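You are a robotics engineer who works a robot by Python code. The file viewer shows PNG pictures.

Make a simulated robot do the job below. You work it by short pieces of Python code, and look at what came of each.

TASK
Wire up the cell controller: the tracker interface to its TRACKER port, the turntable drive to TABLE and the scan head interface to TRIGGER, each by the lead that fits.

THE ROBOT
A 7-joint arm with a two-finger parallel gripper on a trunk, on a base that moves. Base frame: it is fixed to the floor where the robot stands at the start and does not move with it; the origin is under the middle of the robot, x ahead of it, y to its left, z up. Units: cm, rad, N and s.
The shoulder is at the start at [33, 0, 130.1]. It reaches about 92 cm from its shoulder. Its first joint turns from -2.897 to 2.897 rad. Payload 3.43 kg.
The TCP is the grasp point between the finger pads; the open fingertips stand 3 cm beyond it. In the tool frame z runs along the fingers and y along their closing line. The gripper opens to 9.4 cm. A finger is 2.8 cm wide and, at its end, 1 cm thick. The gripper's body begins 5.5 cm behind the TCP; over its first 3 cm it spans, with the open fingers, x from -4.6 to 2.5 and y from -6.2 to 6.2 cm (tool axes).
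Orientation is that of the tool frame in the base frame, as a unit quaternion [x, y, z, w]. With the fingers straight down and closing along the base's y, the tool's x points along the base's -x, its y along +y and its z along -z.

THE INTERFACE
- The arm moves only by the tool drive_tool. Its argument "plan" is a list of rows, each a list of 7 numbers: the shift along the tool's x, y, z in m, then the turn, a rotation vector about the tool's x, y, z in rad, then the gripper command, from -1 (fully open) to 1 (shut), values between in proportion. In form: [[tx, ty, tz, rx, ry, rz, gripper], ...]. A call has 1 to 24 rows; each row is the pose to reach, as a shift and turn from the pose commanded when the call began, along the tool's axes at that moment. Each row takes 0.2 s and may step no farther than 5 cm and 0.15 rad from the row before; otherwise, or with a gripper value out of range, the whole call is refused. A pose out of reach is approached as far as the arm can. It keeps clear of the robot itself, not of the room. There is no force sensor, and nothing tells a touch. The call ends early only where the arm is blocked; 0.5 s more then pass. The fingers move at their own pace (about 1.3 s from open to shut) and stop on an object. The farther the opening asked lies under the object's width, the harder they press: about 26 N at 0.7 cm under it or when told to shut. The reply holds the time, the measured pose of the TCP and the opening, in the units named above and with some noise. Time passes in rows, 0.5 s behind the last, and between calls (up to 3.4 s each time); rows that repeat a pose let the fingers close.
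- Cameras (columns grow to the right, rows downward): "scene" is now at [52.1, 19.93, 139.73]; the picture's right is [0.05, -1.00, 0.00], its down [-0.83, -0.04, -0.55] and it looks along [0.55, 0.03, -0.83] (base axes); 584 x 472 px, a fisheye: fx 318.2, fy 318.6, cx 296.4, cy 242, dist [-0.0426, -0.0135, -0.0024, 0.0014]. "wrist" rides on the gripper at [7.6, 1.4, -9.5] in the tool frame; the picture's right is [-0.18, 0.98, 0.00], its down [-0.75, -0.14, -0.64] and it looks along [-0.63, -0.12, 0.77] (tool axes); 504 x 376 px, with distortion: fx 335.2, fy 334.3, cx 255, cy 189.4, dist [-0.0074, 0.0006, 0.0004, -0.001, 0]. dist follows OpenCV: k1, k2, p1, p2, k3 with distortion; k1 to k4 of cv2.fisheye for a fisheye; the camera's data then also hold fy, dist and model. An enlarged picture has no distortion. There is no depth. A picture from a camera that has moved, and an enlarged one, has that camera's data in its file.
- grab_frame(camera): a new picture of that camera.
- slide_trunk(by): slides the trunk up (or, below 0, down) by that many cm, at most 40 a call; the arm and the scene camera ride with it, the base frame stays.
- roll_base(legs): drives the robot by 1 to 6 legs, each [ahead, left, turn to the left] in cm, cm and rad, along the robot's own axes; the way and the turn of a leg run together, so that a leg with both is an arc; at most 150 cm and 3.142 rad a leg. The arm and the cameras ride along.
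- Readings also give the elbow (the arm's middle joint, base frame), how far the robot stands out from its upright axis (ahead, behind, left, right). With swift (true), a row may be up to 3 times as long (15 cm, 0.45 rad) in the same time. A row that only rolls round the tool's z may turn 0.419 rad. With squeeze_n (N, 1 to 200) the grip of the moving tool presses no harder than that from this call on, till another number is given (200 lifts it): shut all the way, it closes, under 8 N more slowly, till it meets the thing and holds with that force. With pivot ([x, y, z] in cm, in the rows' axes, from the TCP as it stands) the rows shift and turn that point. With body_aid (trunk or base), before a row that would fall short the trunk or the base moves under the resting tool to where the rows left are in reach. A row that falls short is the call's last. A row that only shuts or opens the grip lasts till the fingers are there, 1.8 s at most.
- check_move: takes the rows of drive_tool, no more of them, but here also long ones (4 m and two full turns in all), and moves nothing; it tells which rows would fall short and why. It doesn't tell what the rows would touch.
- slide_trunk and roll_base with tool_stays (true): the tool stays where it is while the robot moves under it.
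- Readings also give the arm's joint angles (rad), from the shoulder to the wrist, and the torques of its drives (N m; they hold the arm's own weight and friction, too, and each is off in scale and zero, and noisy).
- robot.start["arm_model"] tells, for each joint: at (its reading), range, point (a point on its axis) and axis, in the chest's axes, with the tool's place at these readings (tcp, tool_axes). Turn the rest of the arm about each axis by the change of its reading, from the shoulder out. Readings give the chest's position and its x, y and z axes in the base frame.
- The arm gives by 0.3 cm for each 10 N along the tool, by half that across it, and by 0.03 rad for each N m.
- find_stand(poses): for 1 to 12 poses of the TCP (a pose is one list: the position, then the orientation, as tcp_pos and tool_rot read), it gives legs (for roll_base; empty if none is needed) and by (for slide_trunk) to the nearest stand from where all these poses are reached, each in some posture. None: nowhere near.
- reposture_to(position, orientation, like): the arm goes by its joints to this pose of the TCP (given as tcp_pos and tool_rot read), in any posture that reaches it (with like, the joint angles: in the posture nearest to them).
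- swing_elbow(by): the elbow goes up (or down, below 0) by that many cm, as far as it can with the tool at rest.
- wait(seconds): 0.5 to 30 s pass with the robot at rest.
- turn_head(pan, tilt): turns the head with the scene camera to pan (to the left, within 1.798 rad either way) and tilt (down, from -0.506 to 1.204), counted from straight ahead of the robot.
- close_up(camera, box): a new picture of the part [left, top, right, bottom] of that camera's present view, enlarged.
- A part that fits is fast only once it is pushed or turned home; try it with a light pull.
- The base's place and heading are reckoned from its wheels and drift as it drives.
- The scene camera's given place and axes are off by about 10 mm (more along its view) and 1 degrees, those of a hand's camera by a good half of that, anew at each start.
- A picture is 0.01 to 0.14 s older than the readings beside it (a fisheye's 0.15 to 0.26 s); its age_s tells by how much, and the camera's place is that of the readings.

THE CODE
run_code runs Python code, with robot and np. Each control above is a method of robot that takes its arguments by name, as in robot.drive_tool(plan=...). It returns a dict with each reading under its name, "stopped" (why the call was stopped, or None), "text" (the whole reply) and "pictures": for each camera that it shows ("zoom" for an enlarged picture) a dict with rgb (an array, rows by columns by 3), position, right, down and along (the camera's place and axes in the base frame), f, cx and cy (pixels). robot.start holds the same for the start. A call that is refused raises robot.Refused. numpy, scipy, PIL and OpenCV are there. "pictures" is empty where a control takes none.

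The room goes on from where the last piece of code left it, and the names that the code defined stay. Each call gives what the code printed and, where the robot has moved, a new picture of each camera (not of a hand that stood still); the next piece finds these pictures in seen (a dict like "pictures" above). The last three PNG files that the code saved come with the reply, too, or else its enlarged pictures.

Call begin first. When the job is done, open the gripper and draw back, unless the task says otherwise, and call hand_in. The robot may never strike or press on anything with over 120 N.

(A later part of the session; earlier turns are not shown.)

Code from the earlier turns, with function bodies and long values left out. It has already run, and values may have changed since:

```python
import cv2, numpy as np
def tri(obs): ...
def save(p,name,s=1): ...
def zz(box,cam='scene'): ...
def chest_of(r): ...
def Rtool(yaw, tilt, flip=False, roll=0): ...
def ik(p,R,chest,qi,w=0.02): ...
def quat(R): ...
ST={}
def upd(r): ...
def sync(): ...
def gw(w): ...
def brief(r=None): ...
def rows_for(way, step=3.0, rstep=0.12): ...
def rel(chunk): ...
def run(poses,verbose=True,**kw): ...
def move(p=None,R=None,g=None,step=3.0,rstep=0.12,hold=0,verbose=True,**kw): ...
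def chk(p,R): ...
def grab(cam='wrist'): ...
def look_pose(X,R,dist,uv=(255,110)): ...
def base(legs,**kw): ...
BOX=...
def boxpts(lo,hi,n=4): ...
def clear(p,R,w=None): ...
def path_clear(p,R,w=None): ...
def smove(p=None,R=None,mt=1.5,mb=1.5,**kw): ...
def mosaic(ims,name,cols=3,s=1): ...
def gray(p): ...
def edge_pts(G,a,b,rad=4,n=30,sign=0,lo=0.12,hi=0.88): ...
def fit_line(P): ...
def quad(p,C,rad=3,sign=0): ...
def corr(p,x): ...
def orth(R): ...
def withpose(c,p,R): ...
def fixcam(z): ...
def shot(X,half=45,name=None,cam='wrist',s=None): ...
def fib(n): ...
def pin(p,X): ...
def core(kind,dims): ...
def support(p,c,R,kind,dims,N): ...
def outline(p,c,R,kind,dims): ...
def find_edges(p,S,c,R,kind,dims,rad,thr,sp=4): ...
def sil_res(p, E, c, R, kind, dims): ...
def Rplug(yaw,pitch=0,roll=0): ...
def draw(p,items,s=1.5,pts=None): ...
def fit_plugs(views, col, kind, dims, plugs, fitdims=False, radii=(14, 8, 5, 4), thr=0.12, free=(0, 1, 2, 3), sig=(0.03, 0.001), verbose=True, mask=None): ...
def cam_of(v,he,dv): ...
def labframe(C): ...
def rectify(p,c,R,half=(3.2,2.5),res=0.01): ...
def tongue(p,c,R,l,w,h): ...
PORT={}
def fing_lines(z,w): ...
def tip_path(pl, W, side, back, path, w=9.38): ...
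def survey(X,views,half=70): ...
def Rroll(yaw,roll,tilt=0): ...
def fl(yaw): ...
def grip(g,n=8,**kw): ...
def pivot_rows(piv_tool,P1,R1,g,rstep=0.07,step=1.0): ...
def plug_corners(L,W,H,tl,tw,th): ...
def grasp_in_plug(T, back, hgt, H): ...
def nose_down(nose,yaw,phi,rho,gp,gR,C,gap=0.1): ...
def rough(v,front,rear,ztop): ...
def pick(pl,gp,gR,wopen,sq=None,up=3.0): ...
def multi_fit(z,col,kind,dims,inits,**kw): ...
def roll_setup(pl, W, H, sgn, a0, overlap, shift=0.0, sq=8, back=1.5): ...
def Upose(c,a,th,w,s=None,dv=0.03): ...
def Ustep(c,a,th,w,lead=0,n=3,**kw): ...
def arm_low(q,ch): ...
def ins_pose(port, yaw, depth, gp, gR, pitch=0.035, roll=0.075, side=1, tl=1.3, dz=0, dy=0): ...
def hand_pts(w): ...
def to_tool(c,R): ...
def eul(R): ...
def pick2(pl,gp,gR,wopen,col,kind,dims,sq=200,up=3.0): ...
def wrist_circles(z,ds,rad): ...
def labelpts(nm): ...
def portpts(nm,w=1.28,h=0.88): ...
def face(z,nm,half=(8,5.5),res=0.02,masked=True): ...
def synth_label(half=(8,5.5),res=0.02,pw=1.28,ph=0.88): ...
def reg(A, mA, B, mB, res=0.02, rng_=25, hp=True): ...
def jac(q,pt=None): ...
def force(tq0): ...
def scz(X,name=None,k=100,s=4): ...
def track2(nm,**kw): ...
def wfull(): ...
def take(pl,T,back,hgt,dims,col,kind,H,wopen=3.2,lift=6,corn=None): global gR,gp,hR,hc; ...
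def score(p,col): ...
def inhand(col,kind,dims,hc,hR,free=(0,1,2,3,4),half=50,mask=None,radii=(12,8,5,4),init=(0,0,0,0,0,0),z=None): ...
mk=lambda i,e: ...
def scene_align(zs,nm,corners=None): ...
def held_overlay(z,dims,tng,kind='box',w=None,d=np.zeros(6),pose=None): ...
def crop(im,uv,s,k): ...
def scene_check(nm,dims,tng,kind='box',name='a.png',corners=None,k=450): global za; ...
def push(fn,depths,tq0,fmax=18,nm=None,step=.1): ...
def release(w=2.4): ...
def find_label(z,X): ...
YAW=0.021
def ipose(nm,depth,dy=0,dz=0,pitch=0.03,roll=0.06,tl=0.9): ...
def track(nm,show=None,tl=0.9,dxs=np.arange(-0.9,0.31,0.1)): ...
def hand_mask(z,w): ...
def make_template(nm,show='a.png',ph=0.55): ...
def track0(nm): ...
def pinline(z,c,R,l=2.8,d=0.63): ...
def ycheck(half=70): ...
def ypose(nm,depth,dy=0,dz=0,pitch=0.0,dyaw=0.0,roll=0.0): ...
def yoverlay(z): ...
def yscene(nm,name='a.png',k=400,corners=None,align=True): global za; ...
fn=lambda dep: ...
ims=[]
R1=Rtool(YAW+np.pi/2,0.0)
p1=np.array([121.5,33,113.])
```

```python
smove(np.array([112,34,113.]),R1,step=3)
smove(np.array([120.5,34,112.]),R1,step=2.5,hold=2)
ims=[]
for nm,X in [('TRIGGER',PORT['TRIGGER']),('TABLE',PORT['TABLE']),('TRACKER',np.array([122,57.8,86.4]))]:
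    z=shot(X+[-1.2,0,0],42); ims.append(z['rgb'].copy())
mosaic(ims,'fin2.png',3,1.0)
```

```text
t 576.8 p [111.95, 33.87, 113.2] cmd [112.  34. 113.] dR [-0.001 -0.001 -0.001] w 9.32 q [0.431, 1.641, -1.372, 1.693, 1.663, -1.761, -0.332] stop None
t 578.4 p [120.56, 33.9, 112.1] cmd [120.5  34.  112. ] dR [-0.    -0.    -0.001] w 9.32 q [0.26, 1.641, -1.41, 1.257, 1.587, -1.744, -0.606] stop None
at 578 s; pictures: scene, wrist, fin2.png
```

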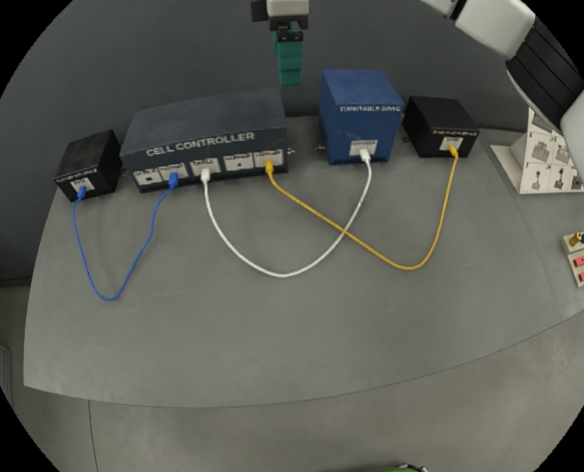

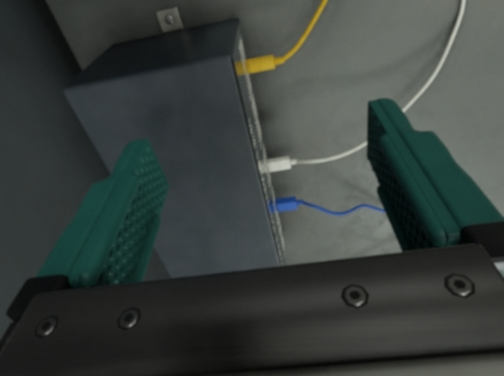

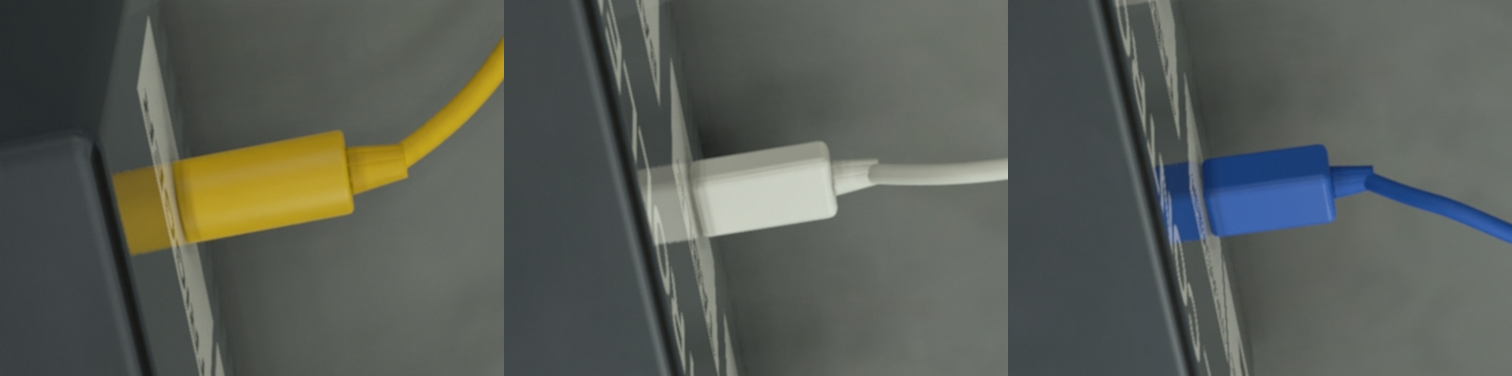

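```python
ims=[]
chk([119.5,54,113.],R1)
smove(np.array([119.5,54,113.]),R1,step=3,hold=2)
z=shot(np.array([121.8,82.8,86.45]),42); ims.append(z['rgb'].copy())
smove(np.array([120.5,30,115.]),R1,step=3)
chk([121,12,115.],R1)
smove(np.array([121,12,115.]),R1,step=3,hold=2)
z=shot(PORT['ENCODER']+[-1.2,0,0],42); ims.append(z['rgb'].copy())
mosaic(ims,'fin3.png',2,1.0)
print(ST['r']['text'])
```

```text
every row is in reach
t 580.6 p [119.46, 53.81, 112.99] cmd [119.5  54.  113. ] dR [-0.    -0.    -0.004] w 9.32 q [-0.403, 1.71, -1.531, 0.449, 1.595, -1.712, -0.75] stop None
t 583.0 p [120.52, 29.87, 115.14] cmd [120.5  30.  115. ] dR [-0.    -0.    -0.001] w 9.32 q [0.333, 1.693, -1.4, 1.274, 1.637, -1.768, -0.649] stop None
every row is in reach
t 584.9 p [120.94, 11.86, 115.12] cmd [121.  12. 115.] dR [ 0.001 -0.001 -0.001] w 9.32 q [0.618, 1.686, -1.391, 1.279, 1.632, -1.773, -0.932] stop None
t: 584.9
tcp_pos: [120.94, 11.86, 115.12]
tool_rot: [0.714, -0.7, 0.0, -0.001]
width: 9.32
joint angles: [0.618, 1.686, -1.391, 1.279, 1.632, -1.773, -0.932]
joint torques: [-0.14, 23.69, 8.39, -0.05, -1.03, -0.07, 0.05]
elbow: [89.14, 0.36, 128.77]
joints allow a turn about the tool's z of: [4.014, -1.92]
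trunk travel left (down, up): [-43.3, 17.7]
robot x, y, heading: [24.2, 19.41, -0.019]
stands out: [102.9, 45.0, 34.7, 34.4]
chest position: [57.41, 19.16, 123.69]
chest axes: [[0.9998, -0.0192, -0.0002], [0.0192, 0.9998, 0.0], [0.0002, 0.0, 1.0]]
head pan, tilt: [-0.101, 1.052]
at 585 s; pictures: scene, wrist, fin3.png
```

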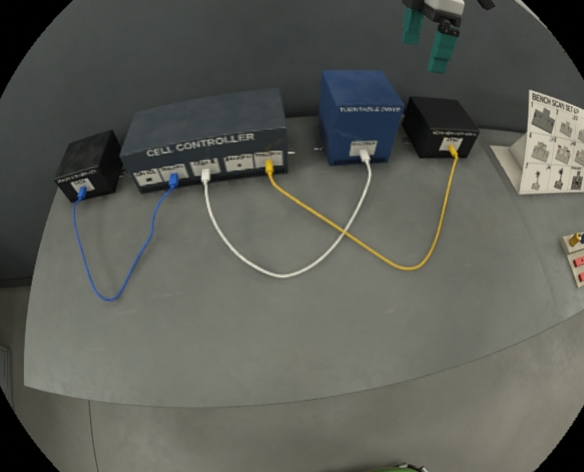

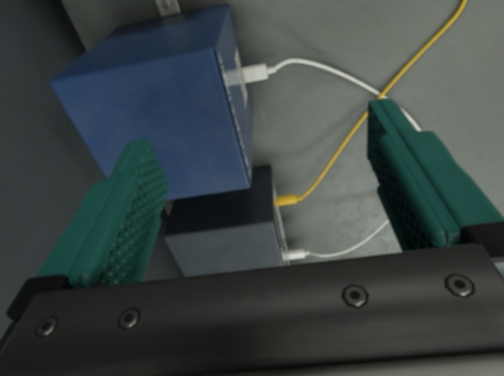

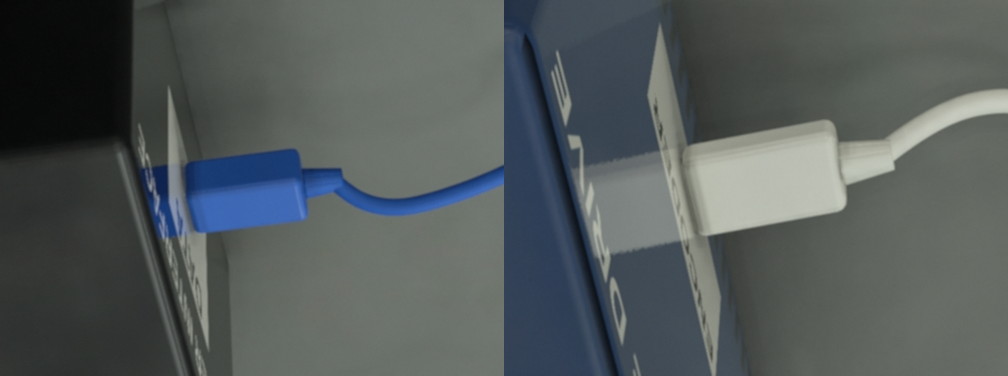

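```python
chk([121,-9,116.],R1)
smove(np.array([121,-9,116.]),R1,step=3,hold=2)
z=shot(PORT['SYNC']+[-1.2,0,0],42,'fin4.png')
smove(np.array([103,5,118.]),Rtool(YAW+0.6,0.1),step=3,hold=2)
z=zz([40,50,500,330],'scene');save(z,'fin5.png',2)
print(ST['r']['text'])
```

```text
every row is in reach
t 587.3 p [121.02, -9.17, 115.8] cmd [121.  -9. 116.] dR [-0.001 -0.001 -0.001] w 9.32 q [0.66, 1.716, -1.407, 0.735, 1.548, -1.785, -1.525] stop None
t 589.8 p [102.88, 4.93, 118.03] cmd [103.   5. 118.] dR [-0.002 -0.003  0.001] w 9.32 q [1.232, 1.791, -1.306, 2.046, 1.866, -1.6, 0.218] stop None
t: 589.8
tcp_pos: [102.88, 4.93, 118.03]
tool_rot: [-0.306, 0.951, 0.014, 0.049]
width: 9.32
joint angles: [1.232, 1.791, -1.306, 2.046, 1.866, -1.6, 0.218]
joint torques: [-0.29, 15.9, 9.58, -2.85, -0.87, 0.04, -0.02]
elbow: [72.02, -13.93, 132.82]
joints allow a turn about the tool's z of: [2.269, -3.316]
trunk travel left (down, up): [-43.3, 17.7]
robot x, y, heading: [24.2, 19.41, -0.019]
stands out: [83.7, 45.0, 34.7, 40.3]
chest position: [57.51, 19.19, 123.96]
chest axes: [[0.9998, -0.0193, -0.0002], [0.0193, 0.9998, 0.0001], [0.0002, -0.0001, 1.0]]
head pan, tilt: [-0.101, 1.052]
at 590 s; pictures: scene, wrist, fin4.png, fin5.png
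```

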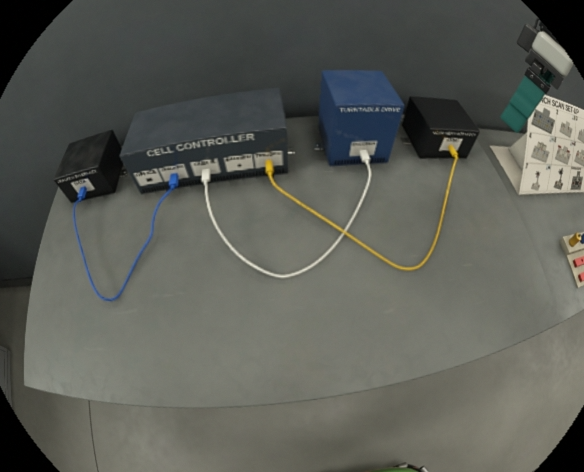

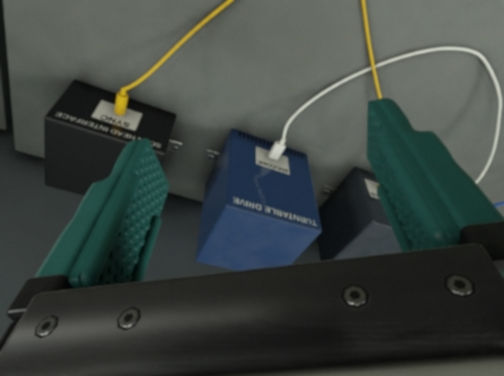

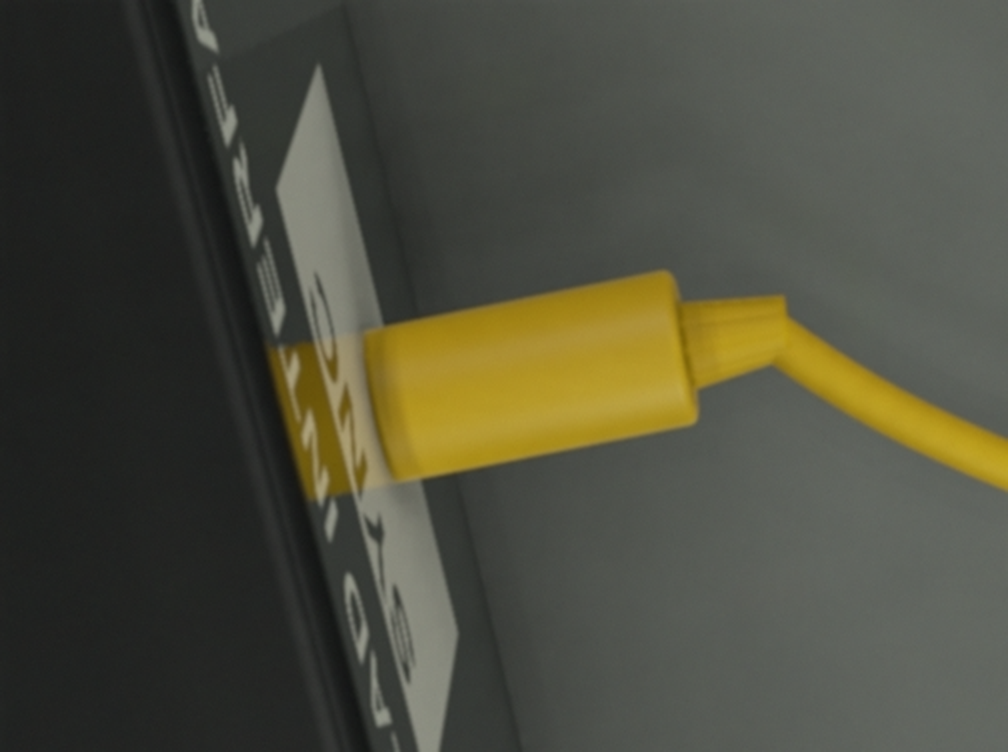

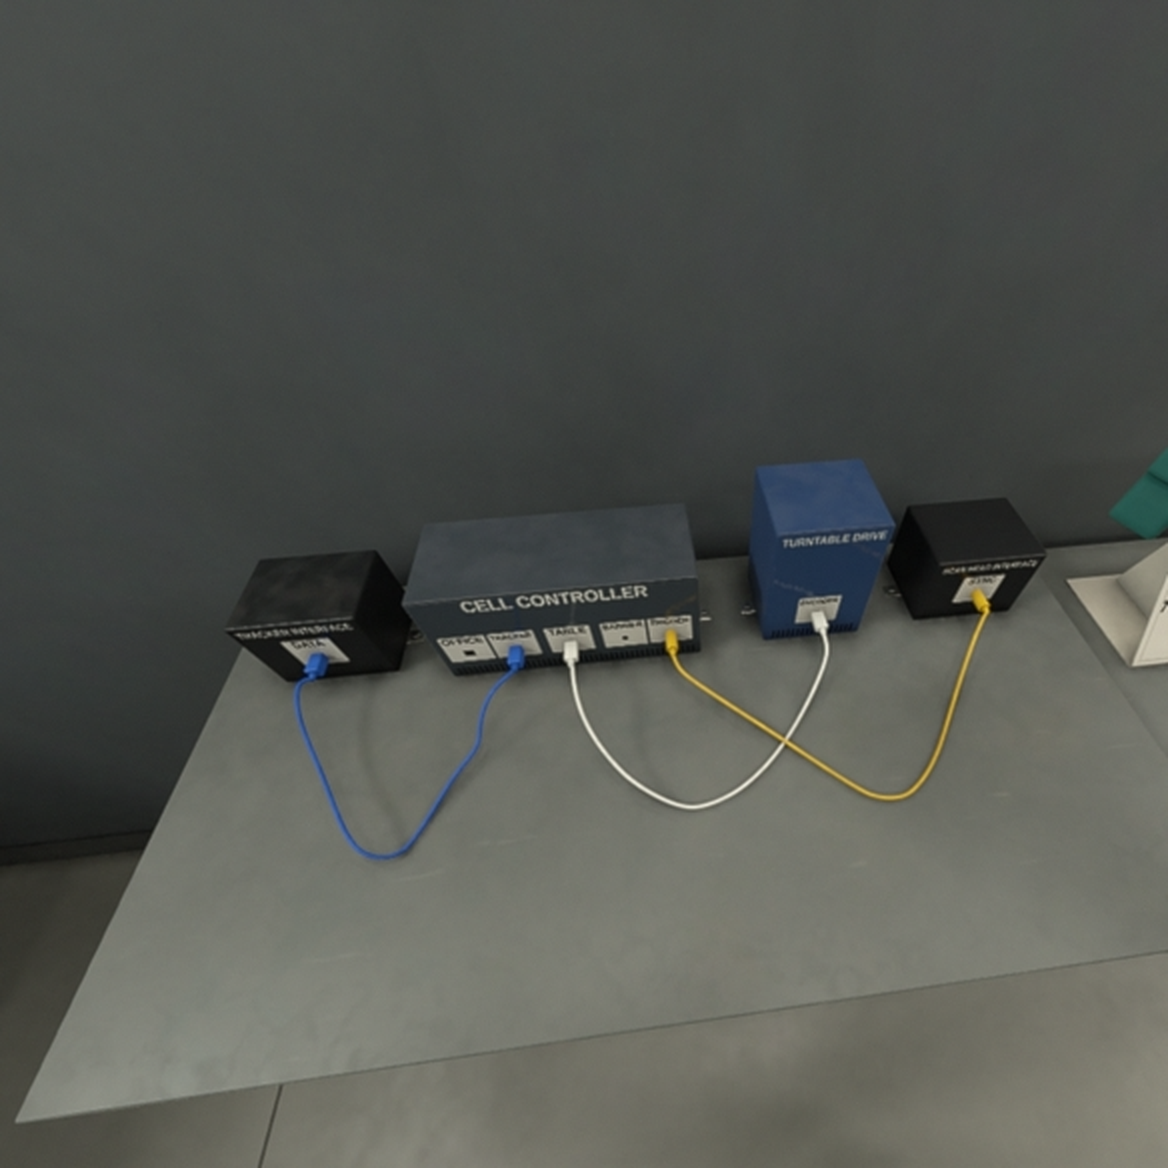

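Request:
hand_in()

```text
Handed in.
```

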